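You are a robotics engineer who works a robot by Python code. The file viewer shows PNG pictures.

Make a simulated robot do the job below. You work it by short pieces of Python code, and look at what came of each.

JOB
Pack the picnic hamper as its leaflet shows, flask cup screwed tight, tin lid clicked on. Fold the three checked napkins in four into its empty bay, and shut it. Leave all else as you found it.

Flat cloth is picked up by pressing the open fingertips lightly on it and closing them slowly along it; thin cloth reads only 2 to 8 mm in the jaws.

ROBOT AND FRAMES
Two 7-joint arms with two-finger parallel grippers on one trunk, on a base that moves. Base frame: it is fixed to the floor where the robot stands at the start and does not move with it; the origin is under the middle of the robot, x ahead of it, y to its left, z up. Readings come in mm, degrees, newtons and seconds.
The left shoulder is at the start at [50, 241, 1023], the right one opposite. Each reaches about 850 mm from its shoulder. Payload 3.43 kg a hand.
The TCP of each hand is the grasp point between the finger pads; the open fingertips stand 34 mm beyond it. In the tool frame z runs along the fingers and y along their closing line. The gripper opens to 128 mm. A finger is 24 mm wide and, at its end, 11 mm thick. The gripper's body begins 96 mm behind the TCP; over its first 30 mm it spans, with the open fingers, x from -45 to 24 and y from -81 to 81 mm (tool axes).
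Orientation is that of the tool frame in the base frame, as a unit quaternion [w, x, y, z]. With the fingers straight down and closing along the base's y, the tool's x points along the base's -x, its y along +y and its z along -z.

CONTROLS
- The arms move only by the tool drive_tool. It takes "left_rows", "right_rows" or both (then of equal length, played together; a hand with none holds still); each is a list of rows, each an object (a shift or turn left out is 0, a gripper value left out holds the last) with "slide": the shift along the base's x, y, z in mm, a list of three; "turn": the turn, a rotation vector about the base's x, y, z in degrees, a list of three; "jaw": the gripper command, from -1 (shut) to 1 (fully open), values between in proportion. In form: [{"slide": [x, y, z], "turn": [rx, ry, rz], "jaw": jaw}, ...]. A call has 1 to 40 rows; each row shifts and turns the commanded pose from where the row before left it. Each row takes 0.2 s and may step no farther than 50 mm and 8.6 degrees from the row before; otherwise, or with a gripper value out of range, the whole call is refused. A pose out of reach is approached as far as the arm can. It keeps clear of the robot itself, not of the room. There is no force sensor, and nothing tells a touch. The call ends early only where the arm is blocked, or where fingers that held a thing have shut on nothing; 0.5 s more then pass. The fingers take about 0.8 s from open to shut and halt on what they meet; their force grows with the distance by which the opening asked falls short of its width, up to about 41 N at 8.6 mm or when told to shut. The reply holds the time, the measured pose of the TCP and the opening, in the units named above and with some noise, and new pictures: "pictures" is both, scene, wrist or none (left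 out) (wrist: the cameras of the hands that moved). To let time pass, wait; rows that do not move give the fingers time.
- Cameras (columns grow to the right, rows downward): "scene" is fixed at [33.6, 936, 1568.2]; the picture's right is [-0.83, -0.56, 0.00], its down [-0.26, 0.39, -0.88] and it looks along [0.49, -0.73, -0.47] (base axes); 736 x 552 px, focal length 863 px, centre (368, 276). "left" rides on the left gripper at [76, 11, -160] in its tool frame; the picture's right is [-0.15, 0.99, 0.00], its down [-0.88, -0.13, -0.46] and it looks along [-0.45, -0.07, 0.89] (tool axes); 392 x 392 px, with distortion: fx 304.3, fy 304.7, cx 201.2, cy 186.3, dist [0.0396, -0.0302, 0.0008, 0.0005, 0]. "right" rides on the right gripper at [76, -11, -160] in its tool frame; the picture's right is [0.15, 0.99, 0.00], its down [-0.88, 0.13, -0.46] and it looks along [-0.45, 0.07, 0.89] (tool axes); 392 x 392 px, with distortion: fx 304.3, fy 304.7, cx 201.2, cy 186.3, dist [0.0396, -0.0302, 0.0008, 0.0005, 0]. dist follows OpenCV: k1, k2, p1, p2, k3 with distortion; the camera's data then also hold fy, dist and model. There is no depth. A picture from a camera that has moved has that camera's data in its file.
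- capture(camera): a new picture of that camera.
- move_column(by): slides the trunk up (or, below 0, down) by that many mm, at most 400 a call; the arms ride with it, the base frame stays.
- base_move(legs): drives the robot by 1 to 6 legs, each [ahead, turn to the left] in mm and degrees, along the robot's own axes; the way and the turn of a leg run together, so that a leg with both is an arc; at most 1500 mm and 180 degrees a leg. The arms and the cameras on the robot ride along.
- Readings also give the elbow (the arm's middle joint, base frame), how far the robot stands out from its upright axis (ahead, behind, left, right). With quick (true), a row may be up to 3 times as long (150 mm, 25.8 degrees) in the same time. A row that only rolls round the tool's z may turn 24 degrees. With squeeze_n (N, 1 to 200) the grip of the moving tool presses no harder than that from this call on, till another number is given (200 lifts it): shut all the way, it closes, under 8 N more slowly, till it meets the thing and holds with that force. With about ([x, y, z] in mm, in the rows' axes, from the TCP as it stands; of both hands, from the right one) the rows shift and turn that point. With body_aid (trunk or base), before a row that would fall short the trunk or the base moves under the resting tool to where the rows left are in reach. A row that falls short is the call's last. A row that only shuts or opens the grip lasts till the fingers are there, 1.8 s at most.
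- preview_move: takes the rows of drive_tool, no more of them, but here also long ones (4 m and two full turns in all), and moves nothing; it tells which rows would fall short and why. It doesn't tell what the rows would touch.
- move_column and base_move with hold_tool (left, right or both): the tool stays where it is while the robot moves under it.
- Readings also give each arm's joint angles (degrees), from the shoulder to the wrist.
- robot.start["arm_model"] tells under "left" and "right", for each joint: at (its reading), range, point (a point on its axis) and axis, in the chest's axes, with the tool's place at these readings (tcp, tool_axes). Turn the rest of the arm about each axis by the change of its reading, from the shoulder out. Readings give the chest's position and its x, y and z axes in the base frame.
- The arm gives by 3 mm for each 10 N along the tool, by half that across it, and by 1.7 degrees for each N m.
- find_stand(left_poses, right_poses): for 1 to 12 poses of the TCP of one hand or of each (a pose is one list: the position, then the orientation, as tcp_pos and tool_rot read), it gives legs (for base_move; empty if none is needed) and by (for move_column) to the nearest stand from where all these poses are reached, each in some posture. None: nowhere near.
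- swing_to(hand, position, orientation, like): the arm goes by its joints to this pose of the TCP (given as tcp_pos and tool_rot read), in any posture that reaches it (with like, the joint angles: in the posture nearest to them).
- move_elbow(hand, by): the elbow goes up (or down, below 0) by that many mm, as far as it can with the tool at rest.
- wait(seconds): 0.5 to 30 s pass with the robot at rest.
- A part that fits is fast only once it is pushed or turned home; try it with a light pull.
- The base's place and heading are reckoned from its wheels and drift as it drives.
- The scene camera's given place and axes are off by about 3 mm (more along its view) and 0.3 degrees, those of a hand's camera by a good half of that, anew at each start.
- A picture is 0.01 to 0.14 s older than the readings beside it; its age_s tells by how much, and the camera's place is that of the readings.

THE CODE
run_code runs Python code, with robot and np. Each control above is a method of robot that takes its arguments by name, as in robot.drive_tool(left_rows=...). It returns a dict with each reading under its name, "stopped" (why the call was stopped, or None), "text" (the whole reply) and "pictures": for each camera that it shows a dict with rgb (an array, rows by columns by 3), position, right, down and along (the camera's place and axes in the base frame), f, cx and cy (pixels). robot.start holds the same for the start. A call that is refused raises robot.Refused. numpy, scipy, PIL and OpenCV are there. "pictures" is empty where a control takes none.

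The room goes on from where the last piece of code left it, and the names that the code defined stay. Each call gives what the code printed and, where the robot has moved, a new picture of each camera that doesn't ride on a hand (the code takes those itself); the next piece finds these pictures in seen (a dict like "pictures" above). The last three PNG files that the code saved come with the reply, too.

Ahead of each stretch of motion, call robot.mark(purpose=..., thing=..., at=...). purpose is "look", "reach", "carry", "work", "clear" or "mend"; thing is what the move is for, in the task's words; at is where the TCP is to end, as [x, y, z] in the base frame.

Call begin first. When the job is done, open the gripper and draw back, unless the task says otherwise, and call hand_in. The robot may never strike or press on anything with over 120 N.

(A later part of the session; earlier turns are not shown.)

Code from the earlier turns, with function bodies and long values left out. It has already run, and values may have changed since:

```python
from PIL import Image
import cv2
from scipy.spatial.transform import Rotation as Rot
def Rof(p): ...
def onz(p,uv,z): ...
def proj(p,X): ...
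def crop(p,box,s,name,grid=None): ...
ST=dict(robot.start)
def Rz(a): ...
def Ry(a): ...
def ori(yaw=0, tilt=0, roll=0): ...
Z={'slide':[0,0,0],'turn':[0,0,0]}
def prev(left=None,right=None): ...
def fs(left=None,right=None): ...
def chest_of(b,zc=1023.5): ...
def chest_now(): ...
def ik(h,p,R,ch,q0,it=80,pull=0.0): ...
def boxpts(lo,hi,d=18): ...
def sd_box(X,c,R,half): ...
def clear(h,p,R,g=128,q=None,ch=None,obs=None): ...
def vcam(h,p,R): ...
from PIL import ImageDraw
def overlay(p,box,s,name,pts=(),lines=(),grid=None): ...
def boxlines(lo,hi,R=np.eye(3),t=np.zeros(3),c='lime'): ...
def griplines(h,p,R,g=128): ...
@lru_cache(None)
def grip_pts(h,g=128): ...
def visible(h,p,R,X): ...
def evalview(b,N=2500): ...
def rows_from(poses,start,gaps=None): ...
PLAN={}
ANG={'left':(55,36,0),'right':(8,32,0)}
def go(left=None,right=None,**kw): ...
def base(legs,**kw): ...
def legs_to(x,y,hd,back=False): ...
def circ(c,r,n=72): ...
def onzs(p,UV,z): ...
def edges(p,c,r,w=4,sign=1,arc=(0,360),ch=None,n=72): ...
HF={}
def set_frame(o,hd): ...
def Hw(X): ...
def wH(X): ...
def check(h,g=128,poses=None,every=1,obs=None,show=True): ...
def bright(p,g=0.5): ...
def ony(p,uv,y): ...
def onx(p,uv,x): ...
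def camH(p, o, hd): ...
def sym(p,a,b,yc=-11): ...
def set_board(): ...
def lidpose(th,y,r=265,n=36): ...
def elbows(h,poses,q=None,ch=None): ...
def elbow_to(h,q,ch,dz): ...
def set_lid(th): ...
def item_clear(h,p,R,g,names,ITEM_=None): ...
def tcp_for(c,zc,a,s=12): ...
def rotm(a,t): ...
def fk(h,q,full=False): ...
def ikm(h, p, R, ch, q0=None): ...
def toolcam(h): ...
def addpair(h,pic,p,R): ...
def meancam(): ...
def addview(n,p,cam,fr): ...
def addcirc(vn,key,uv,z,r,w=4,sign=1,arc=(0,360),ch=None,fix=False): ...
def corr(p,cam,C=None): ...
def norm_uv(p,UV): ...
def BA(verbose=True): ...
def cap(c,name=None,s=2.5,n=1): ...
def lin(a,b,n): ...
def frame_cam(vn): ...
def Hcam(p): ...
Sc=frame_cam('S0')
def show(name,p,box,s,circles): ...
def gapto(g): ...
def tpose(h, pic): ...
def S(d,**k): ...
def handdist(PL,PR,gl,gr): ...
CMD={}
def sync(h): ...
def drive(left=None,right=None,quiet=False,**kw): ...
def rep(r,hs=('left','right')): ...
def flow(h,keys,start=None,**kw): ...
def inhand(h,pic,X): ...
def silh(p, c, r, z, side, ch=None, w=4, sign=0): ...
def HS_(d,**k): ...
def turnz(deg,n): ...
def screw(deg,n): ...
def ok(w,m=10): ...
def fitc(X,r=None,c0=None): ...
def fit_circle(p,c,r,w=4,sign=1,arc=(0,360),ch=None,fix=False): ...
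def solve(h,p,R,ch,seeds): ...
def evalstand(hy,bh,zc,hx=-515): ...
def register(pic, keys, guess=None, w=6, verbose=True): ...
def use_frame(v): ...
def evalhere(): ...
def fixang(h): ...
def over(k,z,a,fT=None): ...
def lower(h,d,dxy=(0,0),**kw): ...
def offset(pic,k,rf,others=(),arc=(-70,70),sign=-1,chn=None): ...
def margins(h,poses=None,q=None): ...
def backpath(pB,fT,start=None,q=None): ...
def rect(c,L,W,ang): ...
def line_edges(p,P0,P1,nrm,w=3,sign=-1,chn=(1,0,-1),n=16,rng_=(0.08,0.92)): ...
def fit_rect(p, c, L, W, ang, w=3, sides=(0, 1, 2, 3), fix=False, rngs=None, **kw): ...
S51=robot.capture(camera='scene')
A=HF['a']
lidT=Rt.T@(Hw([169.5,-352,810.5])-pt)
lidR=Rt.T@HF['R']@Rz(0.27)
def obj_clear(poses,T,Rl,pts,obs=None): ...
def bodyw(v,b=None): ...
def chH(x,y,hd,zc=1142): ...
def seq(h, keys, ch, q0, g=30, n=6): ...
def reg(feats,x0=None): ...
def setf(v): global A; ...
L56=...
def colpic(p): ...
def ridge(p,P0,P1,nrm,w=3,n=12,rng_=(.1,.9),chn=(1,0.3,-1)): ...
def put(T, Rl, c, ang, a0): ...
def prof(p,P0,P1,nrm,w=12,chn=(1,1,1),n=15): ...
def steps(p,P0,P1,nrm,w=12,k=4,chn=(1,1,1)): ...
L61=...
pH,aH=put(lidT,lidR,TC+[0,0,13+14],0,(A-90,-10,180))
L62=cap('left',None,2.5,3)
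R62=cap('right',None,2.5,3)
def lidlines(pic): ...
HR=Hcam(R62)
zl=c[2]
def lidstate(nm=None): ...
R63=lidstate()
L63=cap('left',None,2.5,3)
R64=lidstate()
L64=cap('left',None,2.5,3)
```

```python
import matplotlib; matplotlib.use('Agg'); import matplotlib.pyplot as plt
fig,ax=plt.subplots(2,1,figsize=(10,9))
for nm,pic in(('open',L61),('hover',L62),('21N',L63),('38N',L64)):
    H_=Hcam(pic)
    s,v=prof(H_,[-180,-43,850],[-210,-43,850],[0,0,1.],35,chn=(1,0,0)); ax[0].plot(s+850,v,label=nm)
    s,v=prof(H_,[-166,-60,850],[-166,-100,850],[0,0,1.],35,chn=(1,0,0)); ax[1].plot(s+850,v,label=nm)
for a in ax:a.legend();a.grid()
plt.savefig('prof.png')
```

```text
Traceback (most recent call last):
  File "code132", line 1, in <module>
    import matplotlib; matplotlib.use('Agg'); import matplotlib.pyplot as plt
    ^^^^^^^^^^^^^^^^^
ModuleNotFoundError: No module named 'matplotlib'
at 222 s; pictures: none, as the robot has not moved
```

```python
def rectify(p,O,U,V,nu,nv,s=4):
    # picture of the plane O+u*U+v*V, u in 0..nu, v in 0..nv (mm), s px per mm
    uu,vv=np.meshgrid(np.arange(nu*s)/s,np.arange(nv*s)/s); X=np.array(O,float)+uu[...,None]*np.array(U,float)+vv[...,None]*np.array(V,float)
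    uv=proj(p,X.reshape(-1,3)).reshape(nv*s,nu*s,2).astype(np.float32)
    front=((X-np.array(p['position']))@np.array(p['along']))>0
    im=cv2.remap(p['rgb'],uv[...,0],uv[...,1],cv2.INTER_CUBIC); im[~front]=0; return im
ims=[]
for pic in(L61,L62,L63,L64):
    H_=bright(Hcam(pic),.7)
    a=rectify(H_,[-180,-43,885],[-1,0,0],[0,0,-1],25,75,5); b=rectify(H_,[-166,-60,885],[0,-1,0],[0,0,-1],25,75,5)
    ims.append(np.vstack([a,b]))
im=Image.fromarray(np.hstack(ims)); d=ImageDraw.Draw(im)
for k in(0,375):
    for z in range(820,885,10): d.line([0,k+(885-z)*5,12,k+(885-z)*5],fill=(255,255,0)); d.text((14,k+(885-z)*5-5),str(z),fill=(255,255,0))
im.resize((1000,1500)).save('prof.png')
```

```text
at 222 s; pictures: prof.png
```

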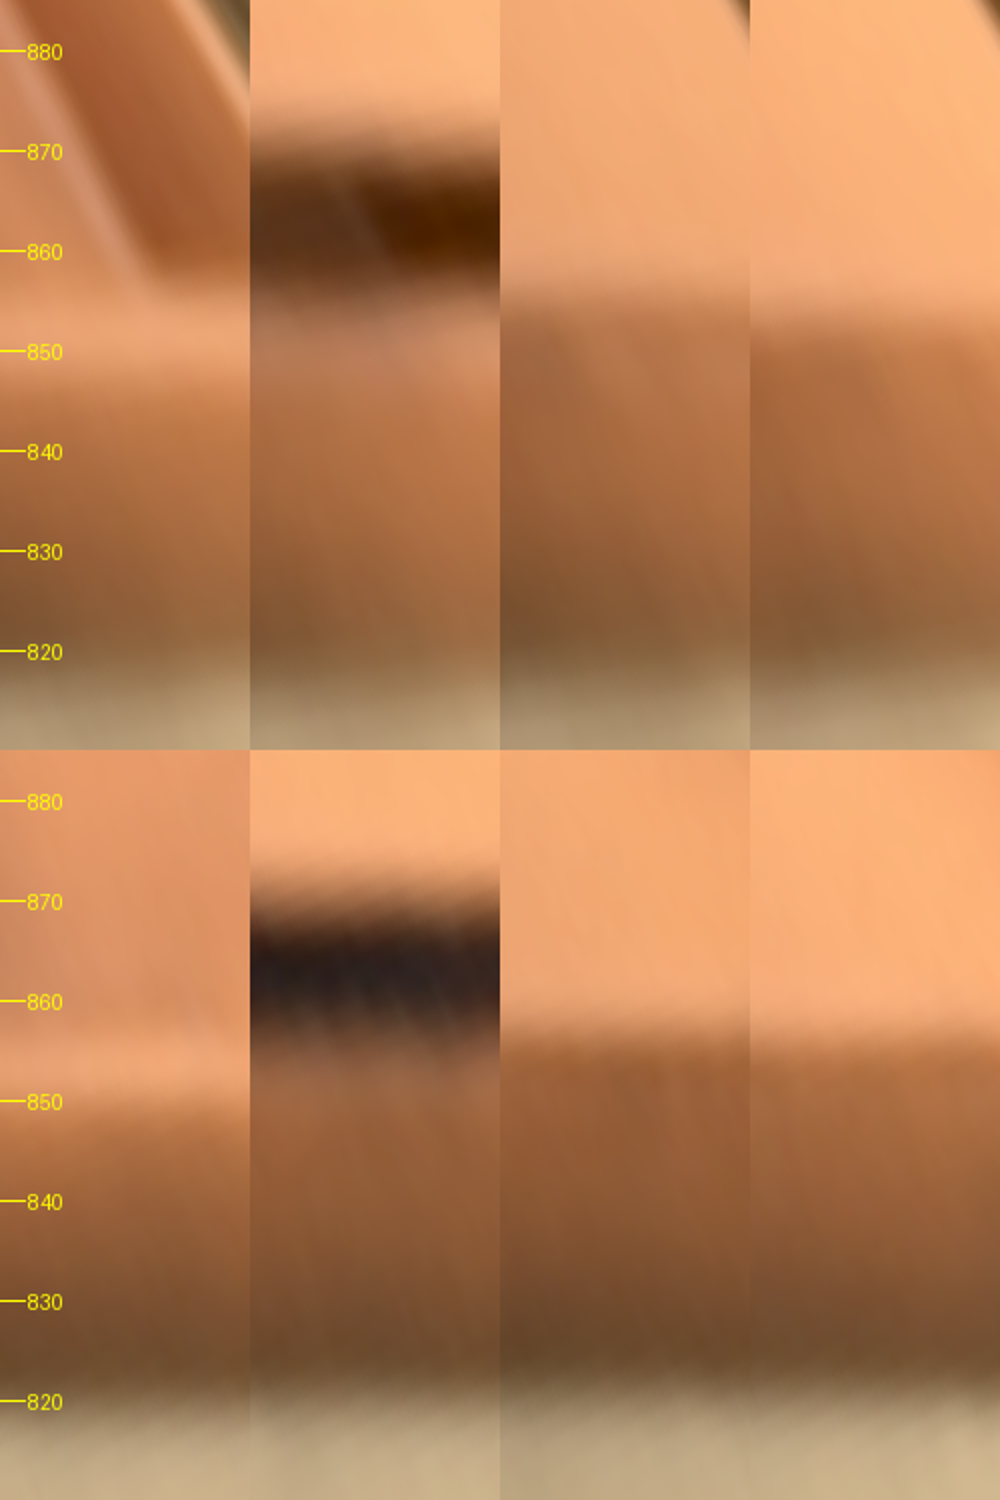

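```python
robot.mark(purpose='work',thing='tin lid',at=(CMD['right'][0]+[0,0,18]).tolist())
drive(right=[HS_([0,0,7]),HS_([0,0,6]),HS_([0,0,5.5]),dict(Z)])
R65=lidstate(); L65=cap('left',None,2.5,3)
crop(bright(L65,.6),(270,20,392,170),6,'l65.png',grid=10); crop(bright(R65,.6),(120,10,300,260),3.8,'r65.png',grid=10)
```

```text
t 223.1 stopped: None
  right H [-192.7 -123.1  899.8] dev [-0.7  0.2  0.1] rot dev [ 0.1 -0.2  0.1] gap 16.2 q [74.8, 35.6, -74.0, 110.7, -93.4, 92.3, 144.0] elb [-385.6 -390.1 1079. ]
lid top [-191.8 -117.1  862.6] dev [0.3 0.3 0.1] rot [-0.1 -0.2  0. ]
at 223 s; pictures: scene, l65.png, r65.png
```

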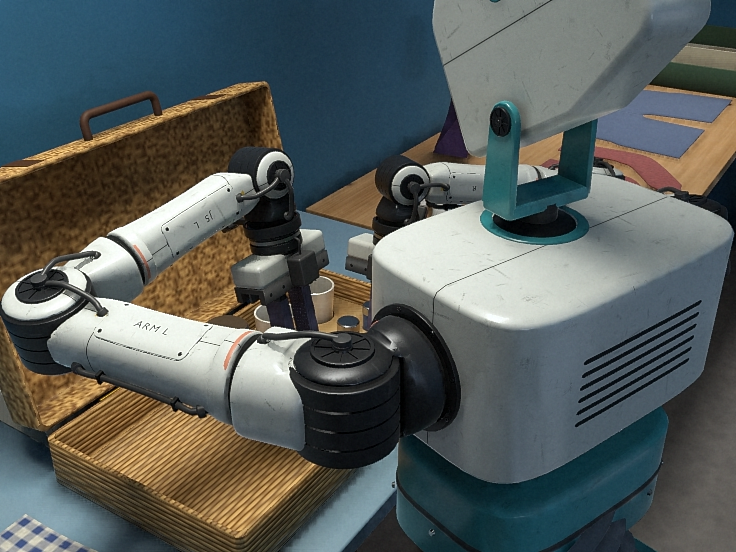

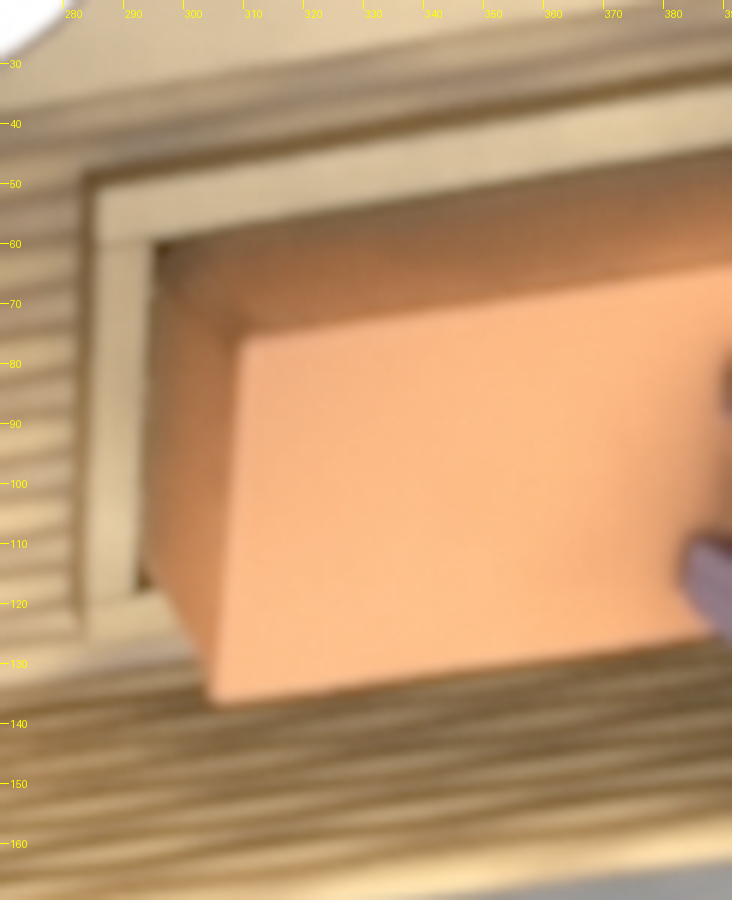

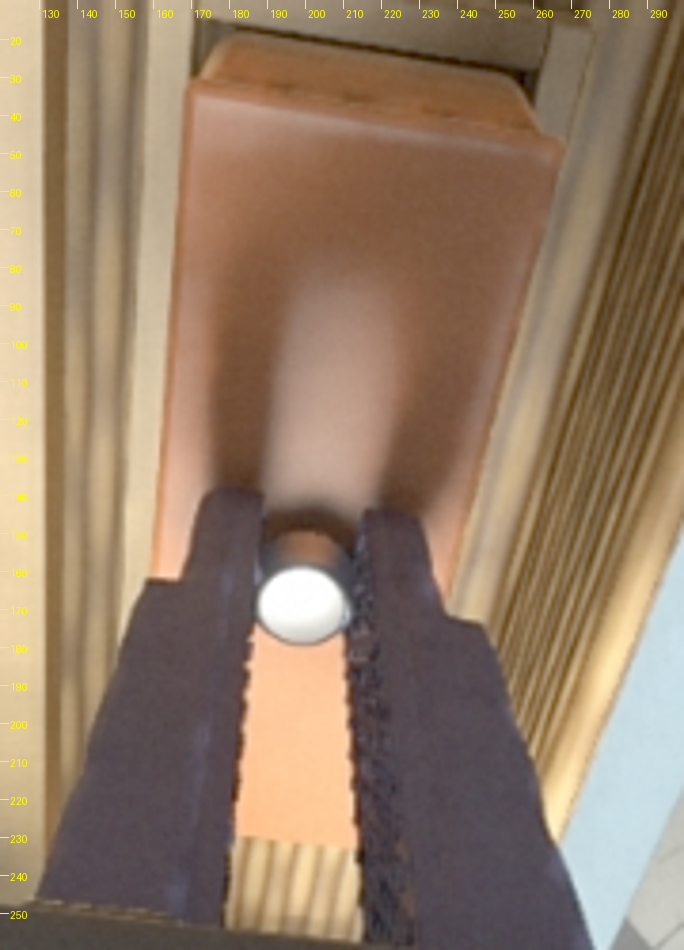

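```python
drive(right=[HS_([0,0,-4]),HS_([0,0,-2.3]),dict(Z)])
p0=CMD['right'][0]; pU=Hw([-215,-150,990])
robot.mark(purpose='clear',thing='tin lid',at=pU.tolist())
rows=[gapto(46)]+flow('right',[(p0+[0,-6,35],aH),(pU,(-60,0,180))],step=35,gap=46)
w=check('right',46); print(handdist([CMD['left']],PLAN['right'],26,46))
go(right=rows)
R66=cap('right','r66.png',2.5,3); L66=cap('left',None,2.5,3); crop(bright(L66,.7),(270,20,392,170),6,'l66.png',grid=10)
```

```text
t 223.9 stopped: None
  right H [-193.1 -123.5  893.7] dev [-1.1 -0.3  0.3] rot dev [ 0.1 -0.2  0.1] gap 16.2 q [74.2, 35.8, -74.4, 110.8, -94.1, 91.7, 143.8] elb [-387.6 -391.1 1076. ]
right n 6 {'lid': (206, 0), 'table': (90, 0), 'wall': (463, 0), 'handle': (289, 1), 'board': (283, 0), 'div': (166, 0), 'back': (214, 0), 'front': (34, 0), 'insert': (61, 0), 'leftw': (376, 0), 'rightw': (138, 5)} q [ 86.8  34.3 -70.3 113.5 -85.2 107.5 120.7]
[74, 75, 74, 74, 66, 58]
t 226.2 stopped: None
  right H [-215.7 -149.7  990.6] dev [-0.7  0.3  0.6] rot dev [ 0.4 -0.1  0.1] gap 46.2 q [94.3, 36.2, -78.9, 113.6, -81.0, 100.7, 119.8] elb [-382.6 -394.1 1166. ]
at 226 s; pictures: scene, r66.png, l66.png
```

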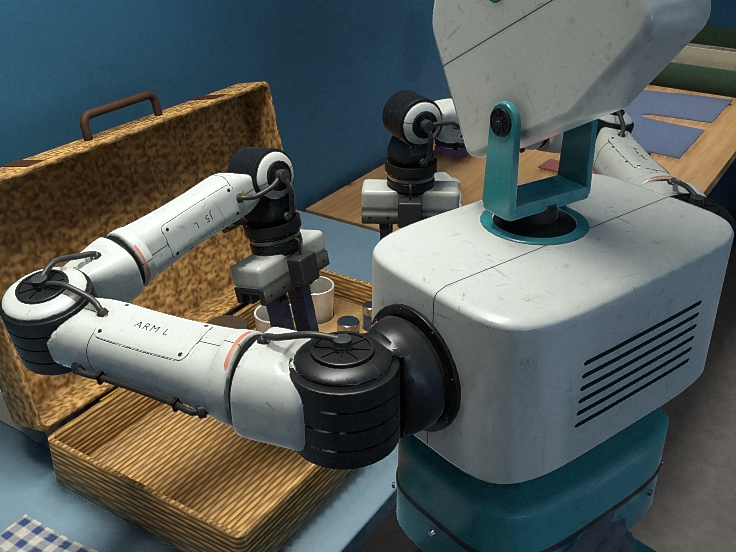

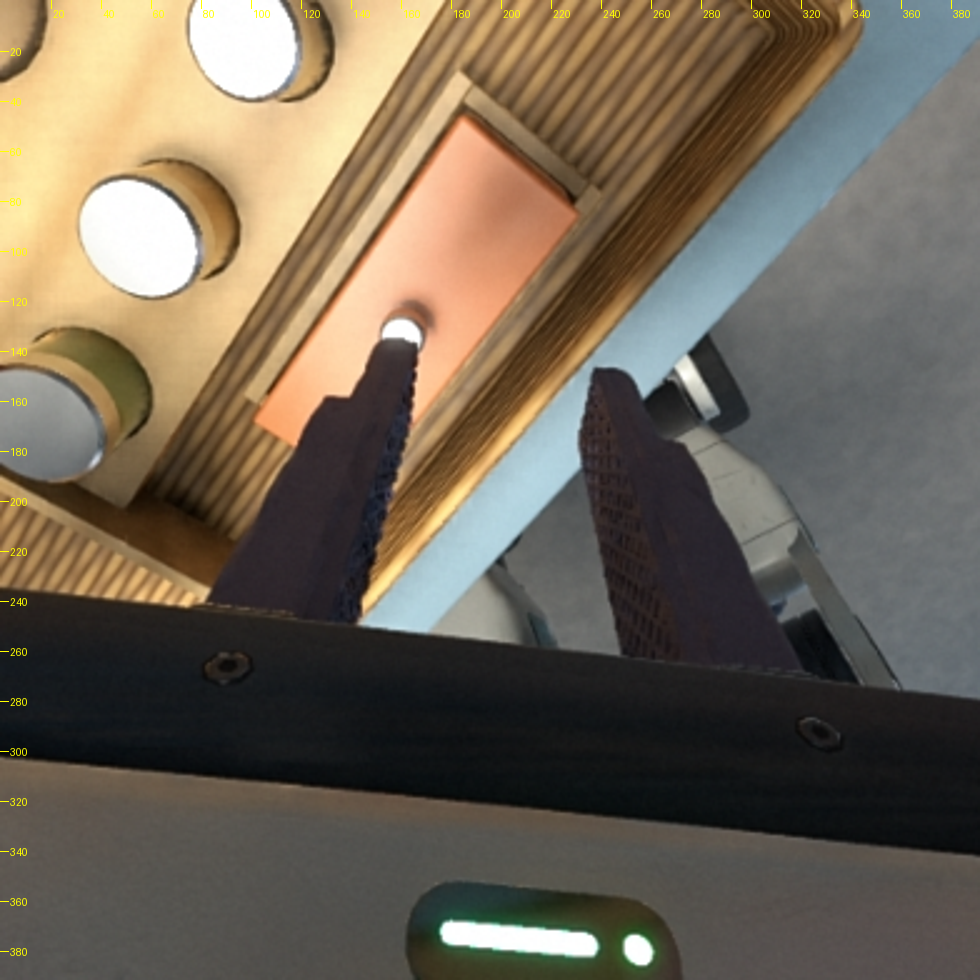

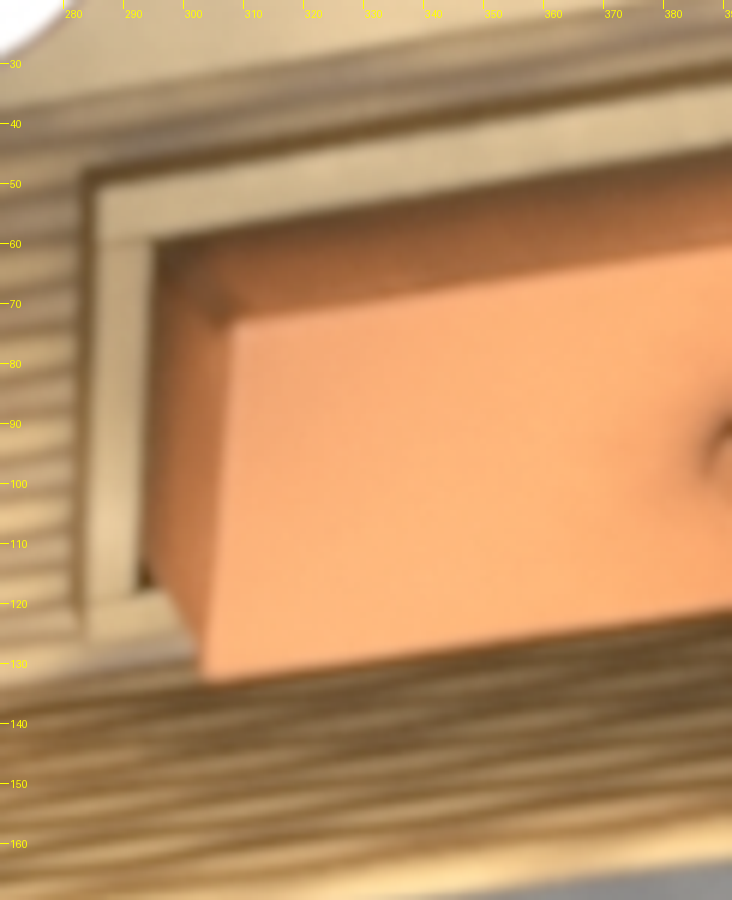

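```python
im=np.vstack([cv2.resize(bright(p,.6)['rgb'][10:60,160:280],None,fx=7,fy=7,interpolation=cv2.INTER_CUBIC) for p in(R62,R64,R65)]); Image.fromarray(im).save('cmp.png')
def lean(yawcam,dirn,t):
    # vertical hand with its camera towards yawcam, fingers then leaned by t towards dirn (H degrees)
    return Rz(A+dirn)@Ry(-t)@Rz(-dirn)@ori(yawcam,0,180)
def tipw(c,R): return Hw(c)-34*R[:,2]
SE={'left':[[85,35,-80,105,-80,95,100],[85,35,-80,105,-80,95,0]],'right':[[85,35,-80,105,-85,95,100],[85,35,-80,105,-85,95,0]]}
def marg(h,c,R,ch):
    o=[ikm(h,tipw(c,R),R,ch,s) for s in SE[h]]; q,e,m=max(o,key=lambda t:t[2]-10*t[1]); return round(m-10*e),np.round(q).astype(int).tolist()
for zc in(1142,):
  for x,y,hd in[(-535,330,25),(-535,330,38),(-535,400,25),(-535,280,40)]:
    ch=chH(x,y,hd,zc); print(x,y,hd)
    for nm,yy,z,R in(('pinch',497,798,lean(0,0,0)),('lift',400,965,lean(0,0,0)),('laid',520,805,lean(0,-90,35))):
        print('  ',nm,marg('left',[-265,yy,z],R,ch),marg('right',[20,yy,z],R,ch))
  for x,y,hd in[(-535,330,12),(-535,330,-22),(-535,330,-5),(-535,280,0)]:
    ch=chH(x,y,hd,zc); print(x,y,hd)
    for nm,xx,yy,z,t in(('pinch2',-122,437,798,0),('bay top',-5,162,975,10),('bay end',-170,162,815,25)):
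        print('  ',nm,marg('left',[xx,yy+60,z],lean(90,0,t),ch),marg('right',[xx,yy-60,z],lean(-90,0,t),ch))
```

```text
-535 330 25
   pinch (25, [80, 22, -95, 119, -103, 87, 74]) (32, [84, 12, -93, 58, -93, 83, 72])
   lift (27, [108, 4, -86, 111, -72, 88, 82]) (25, [109, 30, -103, 79, -73, 90, 72])
   laid (29, [70, 49, -88, 115, -79, 62, 32]) (-507, [80, -23, -90, 10, -115, 100, 56])
-535 330 38
   pinch (30, [83, 7, -98, 108, -99, 84, 64]) (29, [78, 35, -85, 79, -99, 86, 82])
   lift (15, [114, -8, -90, 101, -67, 82, 69]) (25, [116, 51, -110, 95, -74, 90, 79])
   laid (42, [71, 31, -88, 102, -77, 68, 26]) (-147, [80, -12, -101, 8, -101, 106, 56])
-535 400 25
   pinch (30, [88, 7, -102, 114, -97, 79, 83]) (31, [82, 26, -91, 75, -96, 84, 74])
   lift (14, [116, -9, -90, 102, -66, 81, 84]) (25, [112, 42, -105, 89, -74, 90, 70])
   laid (26, [70, 40, -90, 118, -87, 58, 46]) (-151, [79, -20, -95, 8, -111, 105, 52])
-535 280 40
   pinch (32, [84, 13, -98, 107, -98, 83, 55]) (31, [81, 29, -89, 70, -96, 84, 81])
   lift (22, [112, -1, -90, 103, -69, 85, 64]) (24, [113, 46, -106, 89, -74, 91, 81])
   laid (42, [71, 32, -85, 95, -73, 73, 17]) (-358, [81, -13, -103, 8, -98, 103, 59])
-535 330 12
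   pinch2 (22, [75, 26, -85, 99, -104, 91, 150]) (3, [123, -3, -144, 100, -49, 39, 168])
   bay top (-227, [104, -23, -90, 47, -86, 84, 148]) (25, [116, 64, -104, 107, -85, 90, 144])
   bay end (0, [51, -19, -82, 95, -154, 110, 172]) (-416, [67, 82, -89, 144, -126, 76, 169])
-535 330 -22
   pinch2 (7, [45, 75, -57, 131, -105, 88, 165]) (-19, [77, -23, -90, 62, -103, 88, 153])
   bay top (4, [127, 15, -125, 85, -61, 71, 168]) (30, [104, 9, -95, 65, -82, 85, 124])
   bay end (25, [105, 3, -118, 119, -107, 77, -129]) (17, [60, 37, -77, 127, -134, 88, 152])
-535 330 -5
   pinch2 (13, [65, 49, -74, 116, -106, 94, 159]) (8, [107, -11, -124, 82, -64, 58, 164])
   bay top (14, [114, -6, -110, 61, -67, 80, 158]) (36, [116, 34, -110, 88, -76, 79, 135])
   bay end (-184, [42, -4, -72, 108, -163, 115, 172]) (2, [40, 55, -58, 142, -140, 94, 157])
-535 280 0
   pinch2 (21, [68, 51, -78, 113, -104, 91, 150]) (5, [107, -13, -125, 77, -62, 58, 167])
   bay top (17, [113, -3, -106, 65, -71, 81, 155]) (28, [117, 36, -109, 93, -77, 80, 144])
   bay end (-131, [44, 0, -73, 114, -158, 115, 172]) (-4, [36, 47, -57, 144, -146, 104, 163])
at 226 s; pictures: cmp.png
```

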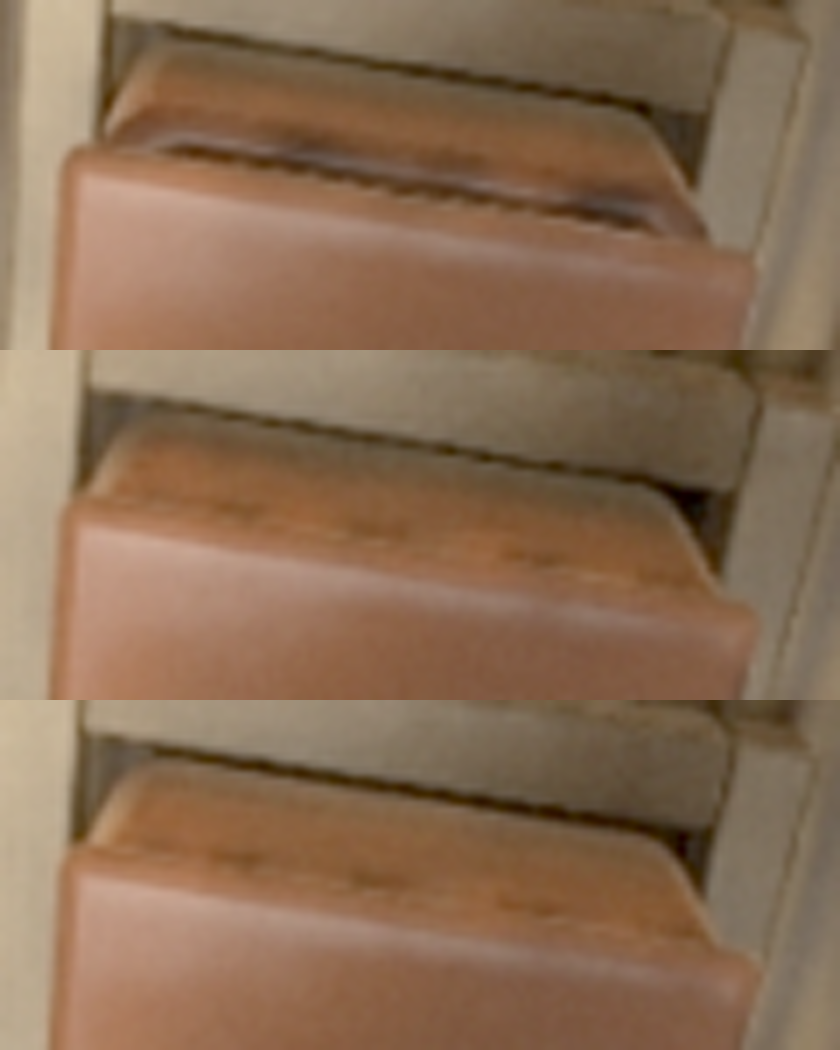

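```python
SE={'left':[[85,35,-80,105,-80,95,130]],'right':[[85,35,-80,105,-85,95,130]]}
for zc in(1060,1142):
  for x,y,hd in[(-560,162,0),(-610,162,0),(-660,162,0),(-600,260,0),(-600,260,-5)]:
    ch=chH(x,y,hd,zc); print(zc,x,y,hd)
    for nm,xx,yy,z,t in(('carry',-170,y,1050,10),('bay top',-5,162,975,15),('bay end',-150,162,815,15),('pinch2',-140,y+(0 if y==162 else 140),798,0)):
        print('  ',nm,marg('left',[xx,yy+62,z],lean(90,0,t),ch),marg('right',[xx,yy-62,z],lean(-90,0,t),ch))
```

```text
1060 -560 162 0
   carry (15, [148, 21, -111, 99, -46, 84, 157]) (15, [148, 21, -111, 99, -46, 84, 157])
   bay top (22, [116, 17, -96, 77, -79, 90, 150]) (22, [116, 17, -96, 77, -79, 90, 150])
   bay end (-38, [65, 21, -62, 120, -119, 115, 172]) (-38, [65, 21, -62, 119, -119, 115, 172])
   pinch2 (10, [120, 16, -124, 103, -64, 62, 162]) (10, [120, 16, -124, 103, -64, 62, 161])
1060 -610 162 0
   carry (18, [139, 19, -106, 89, -54, 89, 154]) (17, [138, 19, -105, 89, -54, 90, 154])
   bay top (25, [113, 11, -96, 61, -81, 90, 140]) (25, [113, 11, -96, 61, -81, 90, 140])
   bay end (1, [82, 25, -78, 110, -109, 99, 171]) (1, [82, 25, -78, 109, -109, 99, 171])
   pinch2 (14, [105, 19, -108, 91, -76, 77, 158]) (14, [106, 19, -109, 91, -75, 76, 157])
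1060 -660 162 0
   carry (21, [132, 16, -103, 77, -60, 94, 149]) (20, [130, 16, -101, 77, -61, 95, 149])
   bay top (23, [110, 1, -96, 37, -82, 90, 126]) (23, [110, 0, -97, 37, -81, 90, 126])
   bay end (9, [82, 23, -78, 98, -110, 96, 163]) (9, [82, 22, -78, 98, -110, 96, 162])
   pinch2 (22, [97, 16, -99, 77, -82, 85, 150]) (22, [94, 17, -94, 77, -86, 88, 150])
1060 -600 260 0
   carry (15, [138, 20, -103, 91, -55, 91, 157]) (15, [138, 20, -103, 91, -55, 91, 157])
   bay top (17, [113, -6, -96, 46, -80, 91, 142]) (25, [114, 27, -97, 73, -81, 90, 136])
   bay end (0, [73, 4, -69, 98, -122, 109, 172]) (8, [82, 44, -77, 120, -106, 95, 163])
   pinch2 (24, [96, 45, -96, 103, -86, 87, 148]) (9, [102, -5, -105, 71, -73, 79, 162])
1060 -600 260 -5
   carry (13, [142, 25, -108, 96, -53, 90, 159]) (18, [135, 15, -101, 86, -56, 91, 154])
   bay top (25, [114, 3, -98, 56, -79, 90, 147]) (25, [112, 18, -94, 66, -82, 90, 132])
   bay end (-20, [67, 8, -63, 103, -126, 115, 172]) (11, [83, 37, -78, 115, -107, 94, 161])
   pinch2 (22, [97, 53, -97, 108, -87, 87, 150]) (12, [96, -11, -97, 64, -81, 85, 159])
1142 -560 162 0
   carry (7, [142, 22, -113, 109, -54, 74, 164]) (7, [141, 22, -113, 109, -55, 75, 165])
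   bay top (17, [100, 19, -87, 84, -95, 91, 155]) (17, [100, 19, -87, 84, -95, 91, 155])
   bay end (4, [52, 21, -64, 118, -135, 111, 167]) (4, [51, 21, -64, 118, -135, 111, 166])
   pinch2 (7, [69, 23, -79, 101, -108, 96, 165]) (7, [69, 23, -79, 101, -108, 96, 165])
1142 -610 162 0
   carry (17, [143, 17, -121, 100, -51, 71, 154]) (10, [132, 22, -108, 100, -62, 81, 161])
   bay top (25, [99, 14, -86, 69, -97, 90, 145]) (25, [99, 14, -86, 69, -97, 90, 145])
   bay end (7, [62, 23, -71, 108, -127, 100, 165]) (10, [58, 22, -67, 108, -131, 104, 162])
   pinch2 (15, [73, 20, -81, 89, -106, 93, 157]) (15, [73, 20, -81, 89, -106, 93, 157])
1142 -660 162 0
   carry (16, [123, 20, -103, 88, -68, 87, 156]) (15, [121, 20, -100, 88, -70, 89, 156])
   bay top (28, [100, 6, -89, 49, -94, 87, 133]) (29, [100, 6, -91, 49, -93, 86, 133])
   bay end (7, [79, 23, -88, 97, -115, 85, 165]) (8, [77, 23, -86, 97, -117, 86, 164])
   pinch2 (23, [81, 16, -90, 75, -97, 85, 149]) (23, [78, 16, -86, 75, -101, 88, 149])
1142 -600 260 0
   carry (10, [135, 21, -111, 102, -59, 78, 161]) (15, [143, 18, -120, 102, -51, 72, 156])
   bay top (21, [101, -2, -89, 56, -95, 89, 148]) (25, [98, 30, -86, 81, -96, 90, 140])
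   bay end (6, [57, 4, -68, 97, -138, 107, 165]) (13, [60, 42, -68, 118, -124, 96, 159])
   pinch2 (25, [76, 44, -85, 101, -101, 87, 147]) (11, [73, -4, -80, 69, -110, 94, 161])
1142 -600 260 -5
   carry (8, [138, 27, -114, 106, -59, 79, 164]) (12, [130, 16, -105, 97, -62, 81, 159])
   bay top (19, [100, 6, -87, 64, -96, 91, 153]) (25, [97, 22, -84, 74, -97, 90, 137])
   bay end (4, [53, 8, -63, 101, -141, 111, 166]) (15, [65, 36, -73, 114, -122, 93, 157])
   pinch2 (23, [69, 51, -77, 106, -104, 90, 149]) (12, [75, -11, -83, 62, -108, 92, 157])
at 226 s; pictures: none, as the robot has not moved
```

```python
bh=ST['robot x, y, heading'][2]
for sp in(140,125,110):
    rl=flow('left',[(bodyw([440,sp/2,980]),(bh+90,0,-180))],n=12); rr=flow('right',[(bodyw([440,-sp/2,980]),(bh-90,0,180))],n=12)
    print(sp,handdist(PLAN['left'],PLAN['right'],50,50)[-1]); prev(rl,rr)
SE={'left':[[85,35,-80,105,-80,95,130],[85,35,-80,105,-80,95,60]],'right':[[85,35,-80,105,-85,95,130],[85,35,-80,105,-80,95,60]]}
zc=1142
for x,y in[(-580,280),(-570,300)]:
  for hd in(22,30):
    ch=chH(x,y,hd,zc); print(x,y,hd)
    for nm,yy,z,R in(('pinch',497,798,lean(0,0,0)),('lift',500,975,lean(0,0,0)),('laid',340,805,lean(0,90,10))):
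        print('  ',nm,marg('left',[-265,yy,z],R,ch),marg('right',[20,yy,z],R,ch))
  for hd in(5,0,-5):
    ch=chH(x,y,hd,zc); print(x,y,hd)
    for nm,xx,yy,z,t in(('pinch2',-122,420,798,0),('bay top',10,162,975,18),('bay end',-145,162,815,8)):
        print('  ',nm,marg('left',[xx,yy+64,z],lean(90,0,t),ch),marg('right',[xx,yy-64,z],lean(-90,0,t),ch))
```

```text
140 48
every row is in reach
125 33
every row is in reach
110 18
every row is in reach
-580 280 22
   pinch (25, [75, 30, -88, 114, -104, 90, 61]) (-122, [83, -16, -92, 8, -91, 80, 46])
   lift (25, [111, 30, -93, 112, -71, 90, 59]) (-161, [100, -17, -92, 8, -84, 95, 46])
   laid (16, [86, -7, -100, 98, -96, 91, 83]) (41, [83, 32, -92, 72, -89, 74, 61])
-580 280 30
   pinch (28, [80, 20, -92, 106, -101, 87, 56]) (26, [83, 3, -93, 32, -91, 83, 59])
   lift (25, [109, 20, -92, 104, -72, 90, 54]) (20, [104, 0, -108, 26, -68, 95, 55])
   laid (9, [85, -14, -99, 91, -98, 92, 76]) (37, [76, 46, -82, 83, -95, 78, 66])
-580 280 5
   pinch2 (28, [78, 37, -87, 96, -100, 87, 144]) (8, [105, -4, -126, 77, -63, 59, 163])
   bay top (11, [101, -12, -90, 50, -95, 86, 147]) (27, [108, 43, -100, 93, -91, 82, 145])
   bay end (6, [67, -4, -75, 85, -123, 101, 166]) (14, [60, 52, -67, 121, -113, 95, 158])
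-580 280 0
   pinch2 (25, [75, 45, -84, 102, -101, 88, 147]) (11, [100, -8, -119, 70, -69, 66, 161])
   bay top (19, [98, -4, -84, 59, -103, 90, 152]) (25, [96, 35, -83, 87, -100, 90, 141])
   bay end (5, [62, 1, -70, 90, -128, 106, 167]) (16, [65, 45, -72, 116, -113, 94, 156])
-580 280 -5
   pinch2 (23, [69, 52, -77, 107, -104, 90, 149]) (12, [78, -10, -87, 63, -103, 89, 158])
   bay top (15, [97, 4, -84, 67, -103, 92, 157]) (26, [96, 27, -83, 81, -100, 89, 138])
   bay end (3, [58, 6, -65, 95, -130, 110, 169]) (18, [69, 39, -76, 111, -112, 93, 154])
-570 300 22
   pinch (25, [76, 28, -90, 115, -104, 90, 66]) (10, [83, -12, -90, 14, -93, 83, 49])
   lift (25, [110, 28, -92, 114, -71, 90, 64]) (-28, [101, -16, -99, 8, -76, 98, 46])
   laid (13, [85, -10, -99, 97, -96, 92, 86]) (40, [81, 37, -89, 78, -91, 75, 63])
-570 300 30
   pinch (30, [82, 18, -96, 108, -100, 85, 61]) (32, [84, 11, -93, 46, -91, 83, 66])
   lift (25, [109, 18, -91, 106, -71, 90, 58]) (22, [106, 8, -106, 43, -69, 93, 63])
   laid (6, [84, -17, -99, 91, -98, 93, 79]) (37, [75, 50, -81, 88, -95, 78, 67])
-570 300 5
   pinch2 (24, [74, 35, -83, 98, -103, 90, 148]) (7, [109, -2, -129, 83, -62, 56, 165])
   bay top (8, [101, -15, -89, 48, -96, 86, 149]) (28, [102, 48, -91, 96, -95, 87, 144])
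   bay end (5, [66, -7, -75, 83, -124, 101, 167]) (16, [58, 57, -65, 124, -113, 94, 156])
-570 300 0
   pinch2 (22, [72, 42, -80, 104, -104, 91, 150]) (9, [71, 1, -78, 77, -111, 96, 163])
   bay top (16, [98, -7, -84, 58, -102, 91, 154]) (27, [98, 39, -86, 91, -97, 88, 141])
   bay end (3, [62, -2, -70, 88, -129, 106, 169]) (17, [64, 50, -71, 119, -113, 93, 155])
-570 300 -5
   pinch2 (20, [68, 50, -76, 109, -104, 91, 152]) (12, [73, -6, -82, 71, -109, 93, 160])
   bay top (14, [97, 1, -84, 66, -103, 93, 158]) (26, [96, 31, -82, 85, -100, 89, 138])
   bay end (3, [56, 1, -63, 94, -135, 112, 168]) (19, [68, 43, -75, 114, -112, 92, 153])
at 226 s; pictures: scene
```

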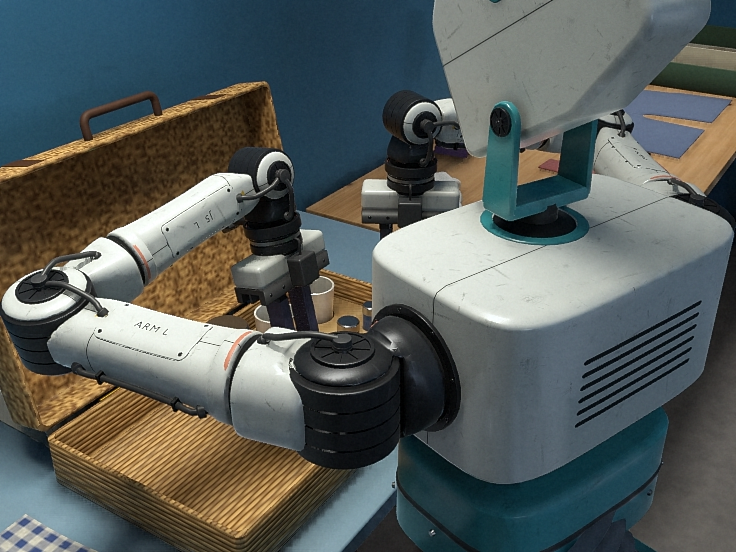

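```python
w=Hw([-578,285,0]); legs=legs_to(w[0],w[1],A+29,back=True); legs[0][1]+=1; legs[2][1]-=2; print(legs)
robot.mark(purpose='reach',thing='blue checked napkin',at=(np.array([w[0],w[1],0])+Rz(A+29)@[360,80,965]).tolist())
r=base(legs)
R67=sync('right'); L67=sync('left'); fixang('left'); fixang('right')
crop(R67,(0,0,392,392),2,'r67.png',grid=20); crop(L67,(0,0,392,392),2,'l67.png',grid=20)
print(wH([*ST['robot x, y, heading'][:2],0]),ANG)
```

```text
[[0, np.float64(-59.11225719739184)], [np.float64(-194.77983303661392), 0], [0, np.float64(106.25412415706148)]]
t 234.7 stopped: None
  left [482.2 688.3 964.3] z [-0.15, -0.15, -0.98] y [0.73, -0.69, -0.0] gap 25.8 q [88.0, 30.1, -77.9, 108.4, -76.0, 99.4, 99.7] elb [315.0, 939.0, 1137.0]
  right [600.3 520.6 990.5] z [-0.0, -0.0, -1.0] y [-0.23, -0.97, 0.0] gap 46.2 q [94.4, 35.8, -79.0, 113.3, -81.0, 101.2, 119.5] elb [664.0, 234.0, 1166.0]
  base [200.3, 450.9, 27.5] chest [199.4, 451.1, 1142.5]
[-576.2  288.9    0. ] {'left': (np.float64(46.055333077767834), np.float64(-12.19547529051507), np.float64(-180.55107350569943)), 'right': (np.float64(-9.21518931916822), np.float64(-0.1334432430279595), np.float64(184.1836734410311))}
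at 235 s; pictures: scene, r67.png, l67.png
```

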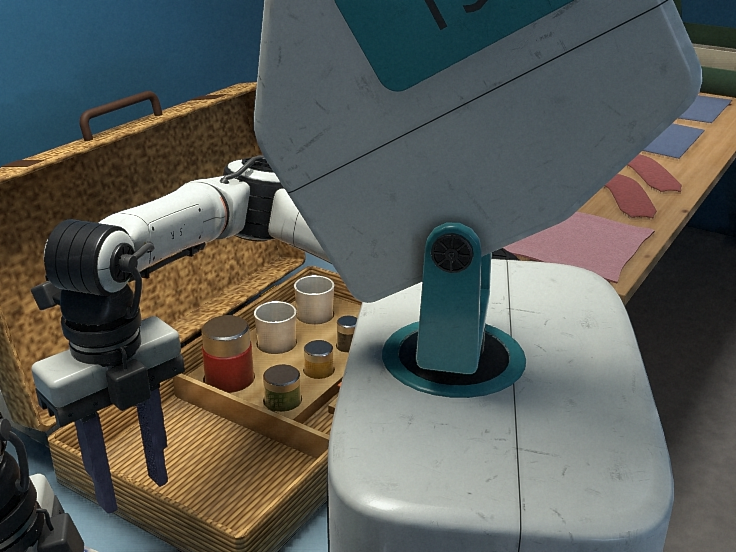

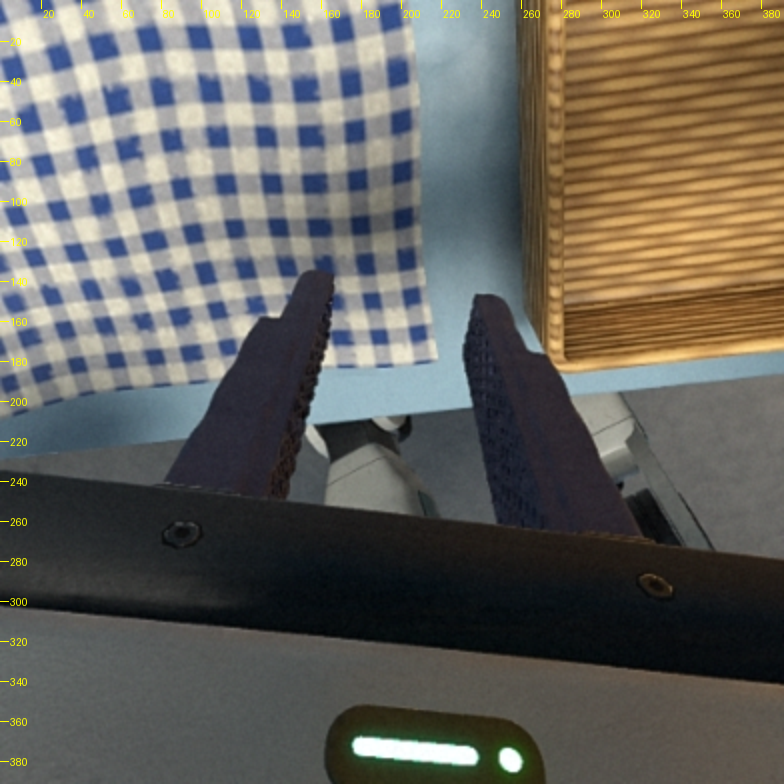

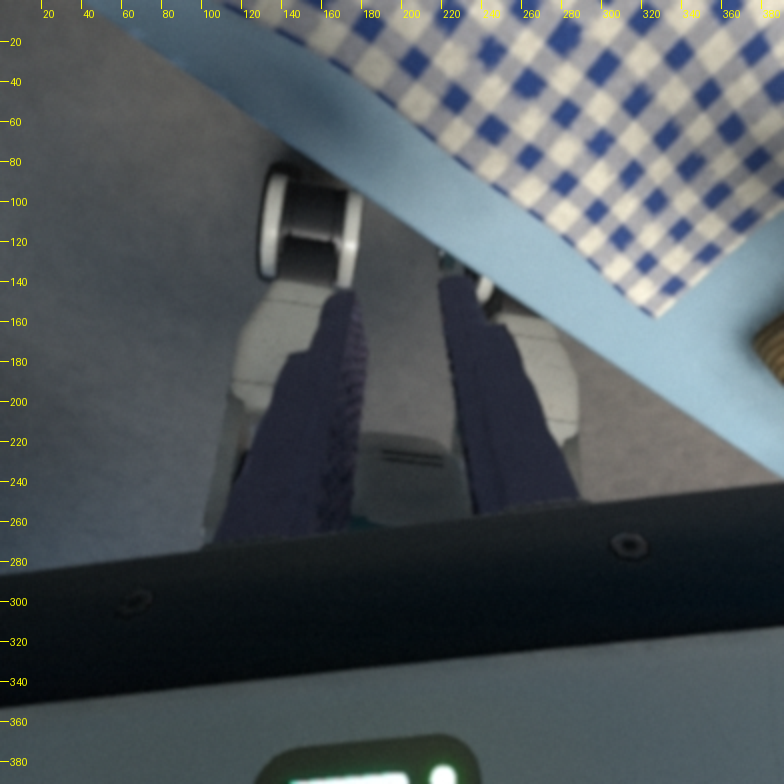

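```python
def selfmask(h,pic):
    # pixels hidden by the hand's own body and fingers
    m=np.zeros((392,392),np.uint8)
    body={'left':[(0,282),(392,237),(392,392),(0,392)],'right':[(0,232),(392,276),(392,392),(0,392)]}[h]
    cv2.fillPoly(m,[np.array(body,np.int32)],1)
    g=pic.get('gap',30); pc=corr_tool(h)
    for t in(1,-1):
        for lo,hi in(([-12,g/2-1,-5],[12,g/2+12,34]),([-14,g/2-1,-96],[14,g/2+18,5])):
            X=np.array([[x,y*t,z] for x in(lo[0],hi[0]) for y in(lo[1],hi[1]) for z in(lo[2],hi[2])],float)
            cv2.fillConvexPoly(m,cv2.convexHull(proj(pc,X).astype(np.int32)),1)
    return cv2.dilate(m,np.ones((5,5),np.uint8))
def corr_tool(h): return vcam(h,np.zeros(3),np.eye(3))
def shot(h,n=3):
    p=cap(h,None,2,n); p['gap']=ST[h+'_finger_gap']; p['hand']=h; q=Hcam(p); q['gap']=p['gap']; q['hand']=h; q['world']=p; return q
def top(pics,box,z=798.5,s=2,name='top.png',pts=(),lines=(),grid=50):
    # top view in H: up = +x, left = +y ; box=(x0,x1,y0,y1)
    x0,x1,y0,y1=box; nu,nv=int(y1-y0),int(x1-x0); acc=np.zeros((int(nv*s),int(nu*s),3)); W=np.zeros(acc.shape[:2])
    uu,vv=np.meshgrid(np.arange(acc.shape[1])/s,np.arange(acc.shape[0])/s); X=np.dstack([x1-vv,y1-uu,np.full_like(uu,z)])
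    for p in pics:
        C=(X-np.array(p['position']))@Rof(p).T; good=(C[...,2]>20)&(np.hypot(C[...,0],C[...,1])<1.3*C[...,2])
        uv=proj(p,X.reshape(-1,3)).reshape(X.shape[0],X.shape[1],2).astype(np.float32)
        im=cv2.remap(p['rgb'],uv[...,0],uv[...,1],cv2.INTER_CUBIC).astype(float)
        m=1-selfmask(p['hand'],p) if 'hand' in p else np.ones(p['rgb'].shape[:2],np.uint8); m[:1]=0;m[-1:]=0;m[:,:1]=0;m[:,-1:]=0
        w=cv2.remap(cv2.distanceTransform(m,cv2.DIST_L2,3),uv[...,0],uv[...,1],cv2.INTER_LINEAR)*good
        w=np.minimum(w,15)**2*(300/np.linalg.norm(C,axis=2))**8
        acc+=im*w[...,None]; W+=w
    im=Image.fromarray((acc/np.maximum(W,1e-9)[...,None]).clip(0,255).astype(np.uint8)); d=ImageDraw.Draw(im)
    f=lambda P:((y1-P[1])*s,(x1-P[0])*s)
    for x in range(int(np.ceil(x0/grid))*grid,int(x1)+1,grid):
        d.text((2,(x1-x)*s-5),str(x),fill=(255,255,0))
        for y in range(int(np.ceil(y0/grid))*grid,int(y1)+1,grid):
            u,v=f((x,y)); d.line([u-3,v,u+3,v],fill=(255,255,0)); d.line([u,v-3,u,v+3],fill=(255,255,0))
    for y in range(int(np.ceil(y0/grid))*grid,int(y1)+1,grid): d.text(((y1-y)*s-8,2),str(y),fill=(255,255,0))
    for P,c in pts: u,v=f(P); d.ellipse([u-3,v-3,u+3,v+3],outline=c,width=2)
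    for L,c in lines: d.line([f(P) for P in L],fill=c,width=1)
    im.save(name); return im
R67h=shot('right'); L67h=shot('left')
RIM=[(np.array([[65,275],[-266,275],[-266,-297]]),(0,255,0)),(np.array([[55,265],[-256,265],[-256,-287]]),(255,0,0))]
top([R67h],(-320,-60,120,340),872,4,'t1.png',lines=RIM)
top([R67h,L67h],(-340,60,250,720),798.5,2,'t2.png')
```

```text
at 235 s; pictures: t1.png, t2.png
```

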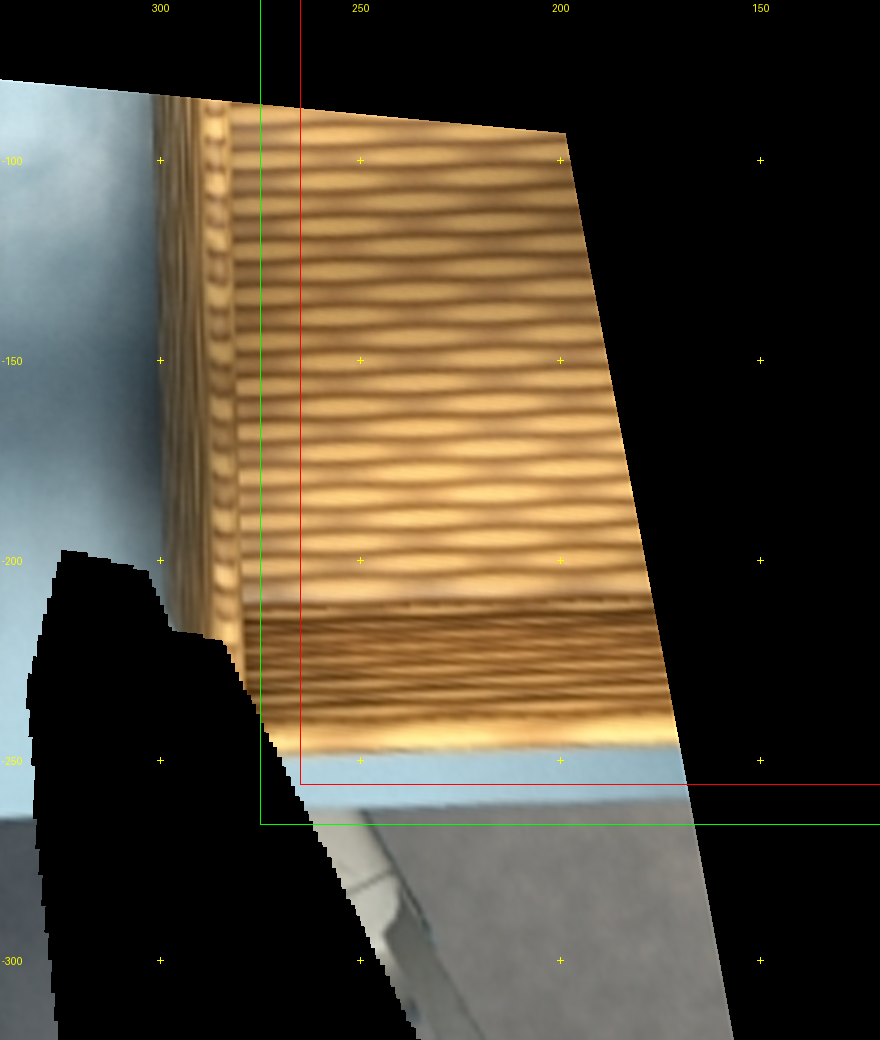

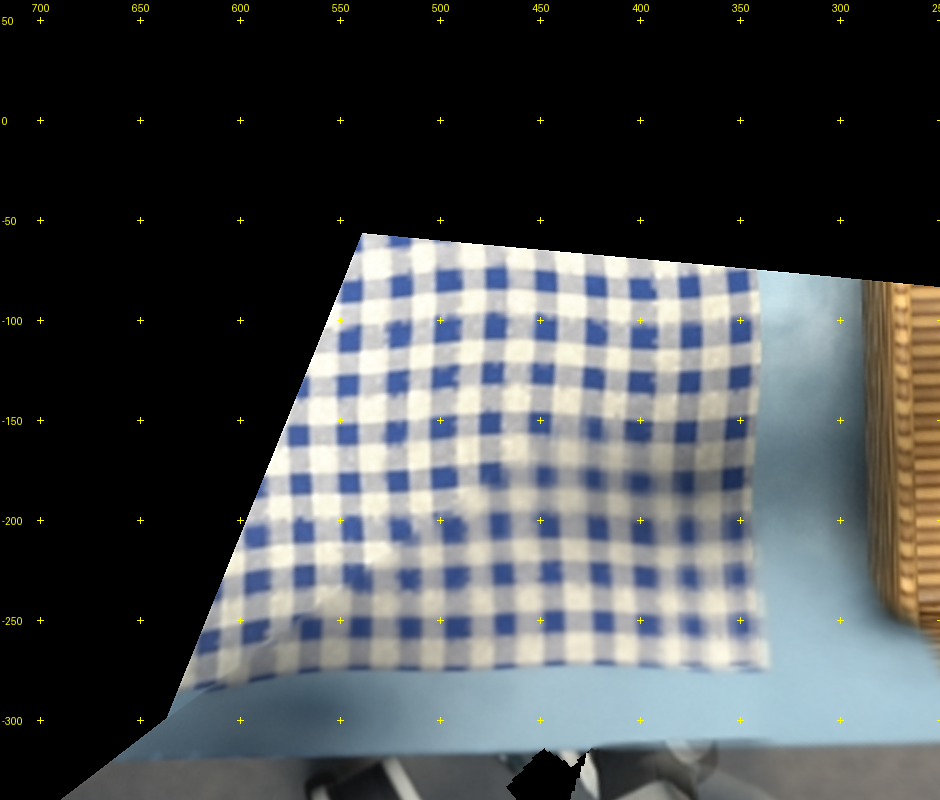

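```python
def asshot(p,h,g): q=Hcam(p); q['gap']=g; q['hand']=h; return q
a=top([asshot(L61,'left',26)],(-300,-100,-100,320),807,2.5,'t1.png',lines=RIM)
b=top([asshot(L61,'left',26)],(-300,-100,-100,320),872,2.5,'t1.png',lines=RIM)
Image.fromarray(np.vstack([np.array(a),np.array(b)])).save('t1.png')
a=top([asshot(L56,'left',50)],(-100,120,180,400),797.5,2.5,'t2.png',lines=RIM)
b=top([asshot(L56,'left',50)],(-100,120,180,400),872,2.5,'t2.png',lines=RIM)
Image.fromarray(np.hstack([np.array(a),np.array(b)])).save('t2.png')
Sn=dict(Sc); Sn['rgb']=S51['pictures']['scene']['rgb']
for nm,uv,z in(('front-left top',(240,541),872),('back-left top',(49,437),872),('front-right top',(470,315),872),('back-left floor',(93,455),807)): print(nm,onz(Sn,uv,z))
overlay(Sn,(20,250,500,552),2.3,'t3.png',lines=[(np.array([[65,275,872],[-266,275,872],[-266,-297,872],[65,-297,872],[65,275,872]]),(0,255,0)),(np.array([[65,275,798],[-266,275,798],[-266,-297,798]]),(255,0,0))])
```

```text
front-left top [-258.1  276.4  872. ]
back-left top [ 60.4 269.8 872. ]
front-right top [-251.7 -291.1  872. ]
back-left floor [ 55.1 215.1 807. ]
at 235 s; pictures: t1.png, t2.png, t3.png
```

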